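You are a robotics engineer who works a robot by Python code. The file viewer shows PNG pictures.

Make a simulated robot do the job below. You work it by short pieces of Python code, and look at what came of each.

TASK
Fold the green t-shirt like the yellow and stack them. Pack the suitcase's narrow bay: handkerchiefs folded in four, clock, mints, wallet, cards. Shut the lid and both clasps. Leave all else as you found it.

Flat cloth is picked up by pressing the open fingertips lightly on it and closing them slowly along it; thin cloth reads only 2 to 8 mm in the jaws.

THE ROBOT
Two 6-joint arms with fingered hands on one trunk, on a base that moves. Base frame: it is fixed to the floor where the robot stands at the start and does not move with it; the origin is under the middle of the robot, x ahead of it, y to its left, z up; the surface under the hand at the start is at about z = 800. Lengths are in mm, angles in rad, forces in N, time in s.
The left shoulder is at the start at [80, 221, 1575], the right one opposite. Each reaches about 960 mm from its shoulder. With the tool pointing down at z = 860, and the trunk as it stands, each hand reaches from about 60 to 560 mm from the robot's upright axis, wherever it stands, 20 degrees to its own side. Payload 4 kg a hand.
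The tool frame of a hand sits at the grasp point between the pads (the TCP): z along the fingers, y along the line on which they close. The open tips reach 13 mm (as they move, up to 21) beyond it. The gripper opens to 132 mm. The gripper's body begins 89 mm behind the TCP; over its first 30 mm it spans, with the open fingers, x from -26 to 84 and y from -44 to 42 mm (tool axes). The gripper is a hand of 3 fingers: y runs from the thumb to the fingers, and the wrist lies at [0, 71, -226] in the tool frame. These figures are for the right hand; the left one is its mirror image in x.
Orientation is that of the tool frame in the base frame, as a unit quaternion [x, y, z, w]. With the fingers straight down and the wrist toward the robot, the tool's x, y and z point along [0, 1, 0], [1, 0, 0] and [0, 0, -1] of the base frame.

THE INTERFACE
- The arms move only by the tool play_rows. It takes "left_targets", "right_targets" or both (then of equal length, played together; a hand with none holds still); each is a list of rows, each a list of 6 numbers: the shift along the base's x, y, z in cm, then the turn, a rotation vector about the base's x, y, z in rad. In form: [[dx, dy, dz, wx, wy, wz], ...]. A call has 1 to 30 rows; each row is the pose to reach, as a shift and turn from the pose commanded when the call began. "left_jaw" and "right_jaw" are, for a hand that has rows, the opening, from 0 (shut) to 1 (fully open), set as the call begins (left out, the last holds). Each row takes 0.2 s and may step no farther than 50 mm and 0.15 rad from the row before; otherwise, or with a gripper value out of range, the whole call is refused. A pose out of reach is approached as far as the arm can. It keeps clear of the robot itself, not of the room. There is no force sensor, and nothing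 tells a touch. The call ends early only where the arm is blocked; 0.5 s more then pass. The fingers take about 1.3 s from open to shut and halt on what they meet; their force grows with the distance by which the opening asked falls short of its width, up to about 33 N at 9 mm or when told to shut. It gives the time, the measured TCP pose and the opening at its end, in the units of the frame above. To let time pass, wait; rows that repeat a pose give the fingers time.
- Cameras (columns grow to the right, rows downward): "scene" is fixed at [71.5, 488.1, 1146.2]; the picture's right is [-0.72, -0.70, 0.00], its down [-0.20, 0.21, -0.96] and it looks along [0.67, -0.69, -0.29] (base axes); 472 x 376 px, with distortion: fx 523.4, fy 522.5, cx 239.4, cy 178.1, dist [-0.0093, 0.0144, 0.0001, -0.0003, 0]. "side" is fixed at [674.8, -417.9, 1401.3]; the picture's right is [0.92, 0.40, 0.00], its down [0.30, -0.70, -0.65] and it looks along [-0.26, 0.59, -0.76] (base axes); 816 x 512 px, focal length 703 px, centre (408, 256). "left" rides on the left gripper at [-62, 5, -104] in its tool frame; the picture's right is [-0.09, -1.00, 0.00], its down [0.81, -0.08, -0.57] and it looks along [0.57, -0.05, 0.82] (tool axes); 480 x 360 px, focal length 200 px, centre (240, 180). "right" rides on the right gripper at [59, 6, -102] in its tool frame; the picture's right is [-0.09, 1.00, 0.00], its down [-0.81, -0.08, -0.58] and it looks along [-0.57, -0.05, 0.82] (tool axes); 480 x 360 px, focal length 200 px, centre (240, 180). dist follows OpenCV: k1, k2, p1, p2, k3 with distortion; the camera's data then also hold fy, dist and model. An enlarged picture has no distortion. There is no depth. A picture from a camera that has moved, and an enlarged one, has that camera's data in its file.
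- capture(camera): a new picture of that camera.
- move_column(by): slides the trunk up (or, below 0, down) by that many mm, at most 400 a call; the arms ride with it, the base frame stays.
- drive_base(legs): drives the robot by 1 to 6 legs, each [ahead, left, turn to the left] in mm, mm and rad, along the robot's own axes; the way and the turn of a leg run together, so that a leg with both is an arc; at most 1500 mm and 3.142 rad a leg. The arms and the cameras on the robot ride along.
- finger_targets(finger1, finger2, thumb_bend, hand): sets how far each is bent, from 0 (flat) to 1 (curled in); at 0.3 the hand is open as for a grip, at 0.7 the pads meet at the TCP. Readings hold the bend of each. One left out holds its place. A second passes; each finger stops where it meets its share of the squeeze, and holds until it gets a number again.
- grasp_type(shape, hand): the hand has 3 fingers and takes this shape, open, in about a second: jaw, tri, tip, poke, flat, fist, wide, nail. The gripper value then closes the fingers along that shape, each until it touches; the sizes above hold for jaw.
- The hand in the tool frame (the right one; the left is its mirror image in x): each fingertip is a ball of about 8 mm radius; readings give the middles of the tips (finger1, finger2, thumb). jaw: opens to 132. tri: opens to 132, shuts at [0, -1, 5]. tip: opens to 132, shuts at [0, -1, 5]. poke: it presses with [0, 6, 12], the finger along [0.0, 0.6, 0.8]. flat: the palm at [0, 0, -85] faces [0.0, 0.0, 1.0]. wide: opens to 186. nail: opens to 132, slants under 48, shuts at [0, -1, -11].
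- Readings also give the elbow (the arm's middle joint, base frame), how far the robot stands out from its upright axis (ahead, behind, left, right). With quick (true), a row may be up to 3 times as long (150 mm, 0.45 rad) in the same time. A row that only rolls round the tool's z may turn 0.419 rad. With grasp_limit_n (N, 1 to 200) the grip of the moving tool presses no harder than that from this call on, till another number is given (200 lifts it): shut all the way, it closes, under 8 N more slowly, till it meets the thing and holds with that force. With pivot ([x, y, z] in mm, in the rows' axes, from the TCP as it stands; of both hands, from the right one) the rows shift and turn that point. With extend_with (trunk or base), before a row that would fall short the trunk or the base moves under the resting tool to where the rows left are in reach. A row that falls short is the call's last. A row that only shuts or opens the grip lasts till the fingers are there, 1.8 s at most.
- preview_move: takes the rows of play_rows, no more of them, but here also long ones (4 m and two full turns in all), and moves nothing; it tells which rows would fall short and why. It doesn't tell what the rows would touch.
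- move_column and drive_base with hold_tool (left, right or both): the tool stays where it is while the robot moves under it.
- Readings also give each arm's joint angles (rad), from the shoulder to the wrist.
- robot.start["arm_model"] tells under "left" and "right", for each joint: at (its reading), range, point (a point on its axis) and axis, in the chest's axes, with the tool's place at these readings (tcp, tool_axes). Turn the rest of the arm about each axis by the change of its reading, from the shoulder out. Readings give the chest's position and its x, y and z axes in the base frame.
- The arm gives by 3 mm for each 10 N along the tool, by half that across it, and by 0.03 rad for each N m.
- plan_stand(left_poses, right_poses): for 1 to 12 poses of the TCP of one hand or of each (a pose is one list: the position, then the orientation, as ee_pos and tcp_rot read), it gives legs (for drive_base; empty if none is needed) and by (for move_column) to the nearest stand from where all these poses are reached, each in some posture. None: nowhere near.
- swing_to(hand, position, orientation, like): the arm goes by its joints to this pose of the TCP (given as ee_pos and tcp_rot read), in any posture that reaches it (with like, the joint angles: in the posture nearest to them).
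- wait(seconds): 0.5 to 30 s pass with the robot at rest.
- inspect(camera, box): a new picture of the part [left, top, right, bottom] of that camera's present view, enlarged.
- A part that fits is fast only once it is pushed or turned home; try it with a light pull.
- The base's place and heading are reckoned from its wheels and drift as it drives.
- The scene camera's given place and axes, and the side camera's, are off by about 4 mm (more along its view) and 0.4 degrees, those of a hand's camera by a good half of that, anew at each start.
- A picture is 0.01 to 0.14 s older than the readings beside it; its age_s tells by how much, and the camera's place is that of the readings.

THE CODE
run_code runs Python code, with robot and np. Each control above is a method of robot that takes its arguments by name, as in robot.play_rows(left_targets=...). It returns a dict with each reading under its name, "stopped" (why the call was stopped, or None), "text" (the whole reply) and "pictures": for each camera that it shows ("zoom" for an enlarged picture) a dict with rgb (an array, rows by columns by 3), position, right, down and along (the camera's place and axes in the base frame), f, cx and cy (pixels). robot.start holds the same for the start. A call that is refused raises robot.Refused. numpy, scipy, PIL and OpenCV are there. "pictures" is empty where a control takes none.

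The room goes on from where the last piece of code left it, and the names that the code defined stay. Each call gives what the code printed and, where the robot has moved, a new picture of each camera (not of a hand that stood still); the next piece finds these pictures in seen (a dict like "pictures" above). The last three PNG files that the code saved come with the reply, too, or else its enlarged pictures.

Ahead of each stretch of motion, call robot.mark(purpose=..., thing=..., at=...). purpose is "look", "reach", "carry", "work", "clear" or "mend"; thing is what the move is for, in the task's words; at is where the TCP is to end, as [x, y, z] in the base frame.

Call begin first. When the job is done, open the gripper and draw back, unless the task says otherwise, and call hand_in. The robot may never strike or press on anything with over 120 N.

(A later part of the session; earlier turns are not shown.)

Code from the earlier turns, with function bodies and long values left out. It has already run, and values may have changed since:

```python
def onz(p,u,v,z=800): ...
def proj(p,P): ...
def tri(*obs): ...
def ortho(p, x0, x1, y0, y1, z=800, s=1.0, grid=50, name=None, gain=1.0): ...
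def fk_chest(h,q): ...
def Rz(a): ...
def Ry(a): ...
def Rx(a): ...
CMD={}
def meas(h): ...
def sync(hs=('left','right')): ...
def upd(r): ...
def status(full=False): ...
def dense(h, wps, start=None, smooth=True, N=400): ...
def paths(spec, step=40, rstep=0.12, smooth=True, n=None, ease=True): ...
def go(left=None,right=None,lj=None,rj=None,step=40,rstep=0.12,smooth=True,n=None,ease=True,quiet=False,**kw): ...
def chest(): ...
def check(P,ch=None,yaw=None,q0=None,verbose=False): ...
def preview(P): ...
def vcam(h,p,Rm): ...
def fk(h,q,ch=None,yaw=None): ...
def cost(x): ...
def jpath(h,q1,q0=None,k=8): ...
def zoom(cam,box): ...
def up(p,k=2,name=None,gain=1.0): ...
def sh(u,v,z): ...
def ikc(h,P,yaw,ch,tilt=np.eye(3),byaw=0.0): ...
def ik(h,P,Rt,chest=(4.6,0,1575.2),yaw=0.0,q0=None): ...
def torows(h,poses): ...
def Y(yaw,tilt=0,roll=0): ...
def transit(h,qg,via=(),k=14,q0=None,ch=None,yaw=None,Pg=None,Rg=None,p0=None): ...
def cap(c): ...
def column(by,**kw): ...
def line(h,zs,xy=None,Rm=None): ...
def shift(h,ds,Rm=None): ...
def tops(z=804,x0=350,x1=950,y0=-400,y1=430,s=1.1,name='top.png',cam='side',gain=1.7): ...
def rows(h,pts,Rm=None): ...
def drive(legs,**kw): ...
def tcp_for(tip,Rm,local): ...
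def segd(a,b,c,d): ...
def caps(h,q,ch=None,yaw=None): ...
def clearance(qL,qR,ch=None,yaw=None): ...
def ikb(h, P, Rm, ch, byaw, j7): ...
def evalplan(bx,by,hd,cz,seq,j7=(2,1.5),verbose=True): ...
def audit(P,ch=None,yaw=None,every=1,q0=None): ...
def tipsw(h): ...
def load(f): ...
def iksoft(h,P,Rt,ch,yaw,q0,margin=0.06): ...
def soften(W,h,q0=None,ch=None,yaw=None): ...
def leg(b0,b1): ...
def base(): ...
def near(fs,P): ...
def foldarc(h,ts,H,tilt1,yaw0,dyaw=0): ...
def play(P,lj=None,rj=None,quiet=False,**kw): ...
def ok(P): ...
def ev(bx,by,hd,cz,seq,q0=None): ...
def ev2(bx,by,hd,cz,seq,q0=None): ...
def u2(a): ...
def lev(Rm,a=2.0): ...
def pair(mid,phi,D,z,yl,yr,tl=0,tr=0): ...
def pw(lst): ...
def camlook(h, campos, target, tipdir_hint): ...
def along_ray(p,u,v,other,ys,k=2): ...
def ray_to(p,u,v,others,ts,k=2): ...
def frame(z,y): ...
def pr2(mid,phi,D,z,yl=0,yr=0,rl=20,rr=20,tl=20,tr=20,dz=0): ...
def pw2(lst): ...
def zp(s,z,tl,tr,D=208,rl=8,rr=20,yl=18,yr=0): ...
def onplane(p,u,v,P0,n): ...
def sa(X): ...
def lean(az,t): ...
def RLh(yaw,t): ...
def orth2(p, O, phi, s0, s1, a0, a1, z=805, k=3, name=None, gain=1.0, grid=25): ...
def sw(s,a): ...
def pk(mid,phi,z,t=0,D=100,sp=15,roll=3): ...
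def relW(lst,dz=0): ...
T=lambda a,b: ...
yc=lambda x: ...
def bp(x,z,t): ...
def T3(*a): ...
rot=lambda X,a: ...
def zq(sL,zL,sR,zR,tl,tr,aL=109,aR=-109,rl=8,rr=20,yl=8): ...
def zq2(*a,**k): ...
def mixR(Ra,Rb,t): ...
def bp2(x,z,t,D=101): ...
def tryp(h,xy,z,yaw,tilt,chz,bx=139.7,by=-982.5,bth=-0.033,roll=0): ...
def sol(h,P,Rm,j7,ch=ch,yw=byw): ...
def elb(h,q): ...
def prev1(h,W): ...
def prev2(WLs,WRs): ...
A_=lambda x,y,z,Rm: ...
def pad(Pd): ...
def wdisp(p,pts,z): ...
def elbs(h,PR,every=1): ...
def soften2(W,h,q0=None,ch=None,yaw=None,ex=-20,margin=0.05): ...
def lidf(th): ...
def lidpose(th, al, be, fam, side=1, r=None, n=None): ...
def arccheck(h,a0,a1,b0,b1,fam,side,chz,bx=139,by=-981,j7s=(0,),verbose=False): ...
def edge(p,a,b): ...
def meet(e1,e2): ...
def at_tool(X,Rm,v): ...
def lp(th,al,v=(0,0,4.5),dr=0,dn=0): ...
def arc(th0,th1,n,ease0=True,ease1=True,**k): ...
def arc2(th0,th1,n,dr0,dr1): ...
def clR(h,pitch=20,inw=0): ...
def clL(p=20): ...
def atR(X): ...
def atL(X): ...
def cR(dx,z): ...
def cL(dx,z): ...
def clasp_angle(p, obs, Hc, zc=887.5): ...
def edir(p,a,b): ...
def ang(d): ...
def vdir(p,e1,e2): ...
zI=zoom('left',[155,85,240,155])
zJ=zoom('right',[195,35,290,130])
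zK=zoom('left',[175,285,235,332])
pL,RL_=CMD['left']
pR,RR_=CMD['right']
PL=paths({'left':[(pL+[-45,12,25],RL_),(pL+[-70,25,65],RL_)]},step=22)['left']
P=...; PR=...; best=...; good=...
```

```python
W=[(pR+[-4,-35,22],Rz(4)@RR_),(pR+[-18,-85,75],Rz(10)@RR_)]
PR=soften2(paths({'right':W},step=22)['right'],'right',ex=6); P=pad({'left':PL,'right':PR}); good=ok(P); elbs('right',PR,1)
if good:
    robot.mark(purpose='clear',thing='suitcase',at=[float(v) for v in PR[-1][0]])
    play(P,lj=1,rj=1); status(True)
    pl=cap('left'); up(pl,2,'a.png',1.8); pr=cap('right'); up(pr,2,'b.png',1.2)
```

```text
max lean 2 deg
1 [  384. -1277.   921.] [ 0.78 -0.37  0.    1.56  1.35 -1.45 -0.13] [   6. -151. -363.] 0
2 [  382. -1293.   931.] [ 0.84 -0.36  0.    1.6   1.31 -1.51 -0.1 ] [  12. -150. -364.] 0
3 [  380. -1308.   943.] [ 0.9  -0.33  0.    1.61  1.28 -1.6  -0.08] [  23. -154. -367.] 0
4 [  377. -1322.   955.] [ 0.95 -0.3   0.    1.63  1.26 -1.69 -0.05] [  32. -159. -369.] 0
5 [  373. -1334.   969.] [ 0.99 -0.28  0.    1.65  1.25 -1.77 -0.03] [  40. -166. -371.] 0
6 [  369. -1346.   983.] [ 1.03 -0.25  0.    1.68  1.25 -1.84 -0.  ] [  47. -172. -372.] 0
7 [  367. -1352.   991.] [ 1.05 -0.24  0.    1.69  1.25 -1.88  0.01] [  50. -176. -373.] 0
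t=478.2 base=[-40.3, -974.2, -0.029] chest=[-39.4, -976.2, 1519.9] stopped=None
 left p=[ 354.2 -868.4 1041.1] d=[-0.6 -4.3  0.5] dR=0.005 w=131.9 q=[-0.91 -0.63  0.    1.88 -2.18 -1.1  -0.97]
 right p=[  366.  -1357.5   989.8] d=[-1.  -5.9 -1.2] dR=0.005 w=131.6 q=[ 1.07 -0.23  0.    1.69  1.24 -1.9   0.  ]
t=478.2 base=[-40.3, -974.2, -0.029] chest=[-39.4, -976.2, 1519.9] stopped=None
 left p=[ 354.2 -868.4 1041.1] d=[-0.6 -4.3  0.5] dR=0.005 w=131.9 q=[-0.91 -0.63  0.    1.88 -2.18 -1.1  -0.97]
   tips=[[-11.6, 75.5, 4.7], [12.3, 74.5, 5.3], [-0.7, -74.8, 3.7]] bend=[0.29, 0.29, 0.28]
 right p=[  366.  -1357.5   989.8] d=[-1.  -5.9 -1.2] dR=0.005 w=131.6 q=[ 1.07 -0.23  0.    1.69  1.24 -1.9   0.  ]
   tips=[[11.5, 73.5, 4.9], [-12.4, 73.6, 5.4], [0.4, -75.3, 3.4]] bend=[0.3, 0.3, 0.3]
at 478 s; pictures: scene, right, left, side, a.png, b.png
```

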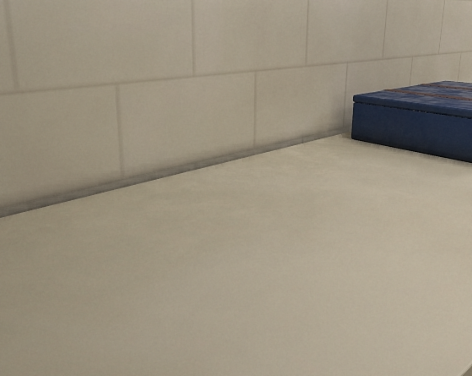

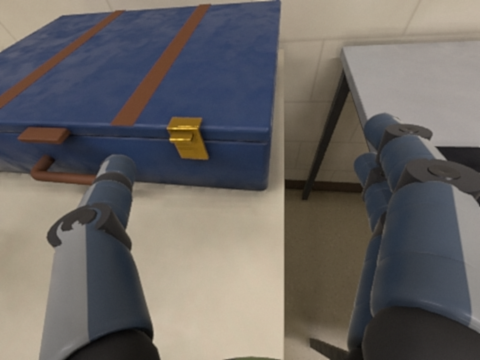

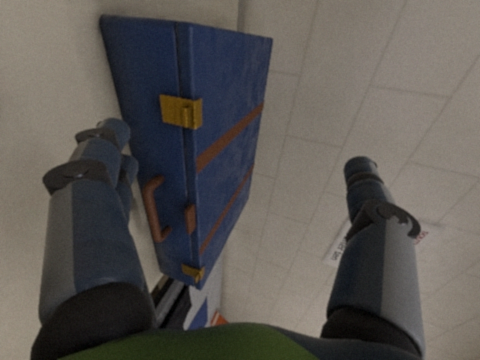

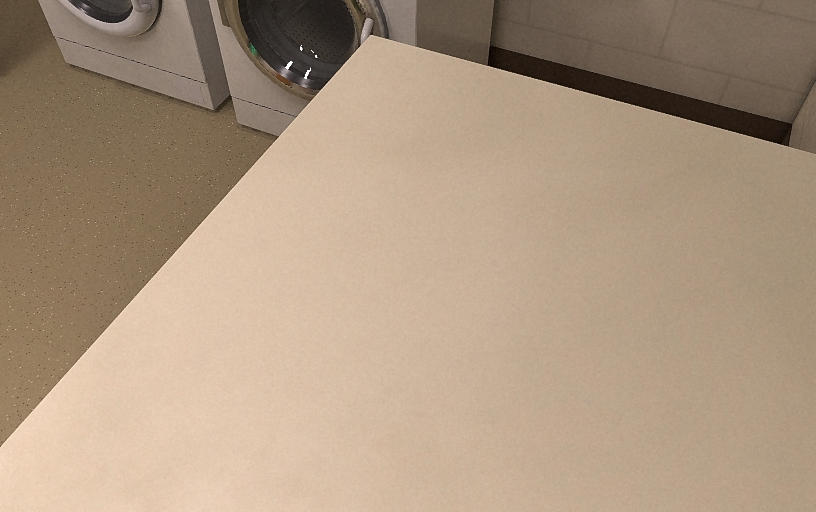

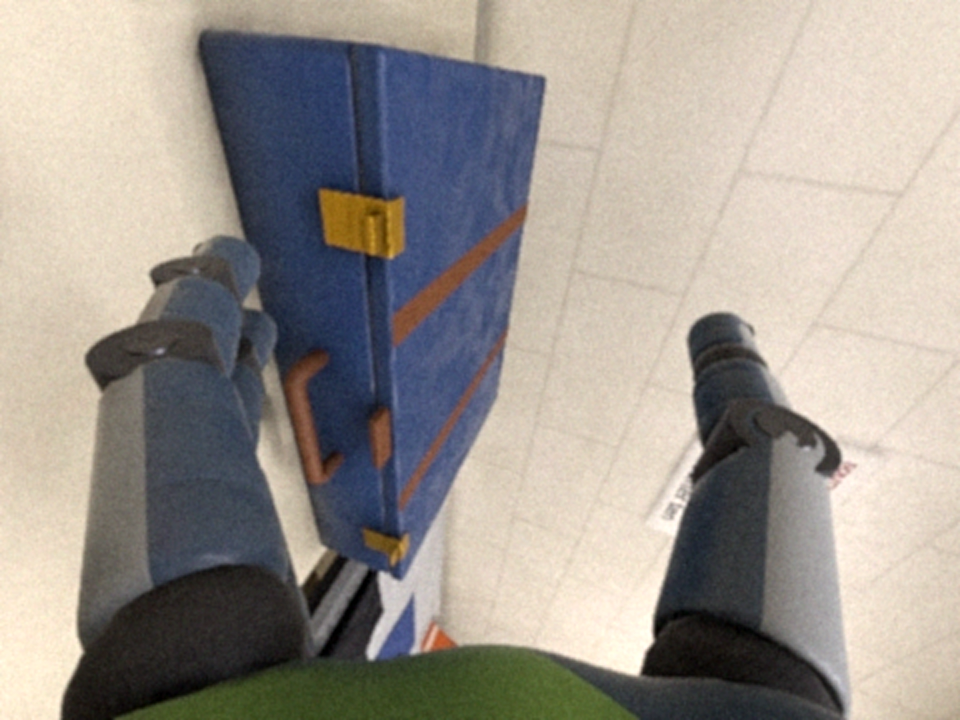

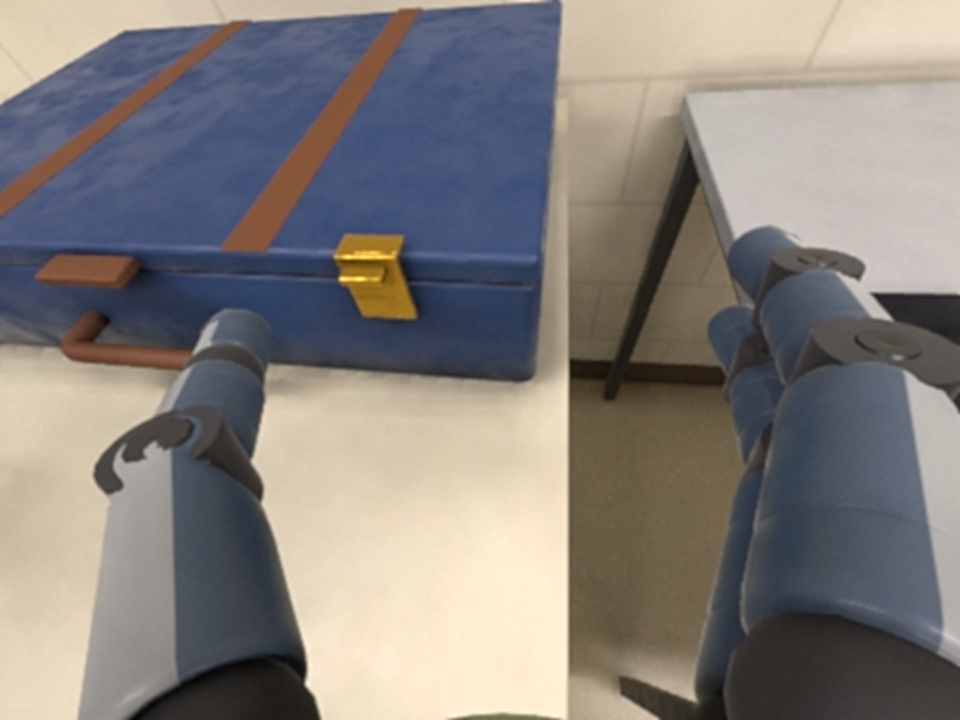

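Request:
hand_in()

```text
Handed in.
```

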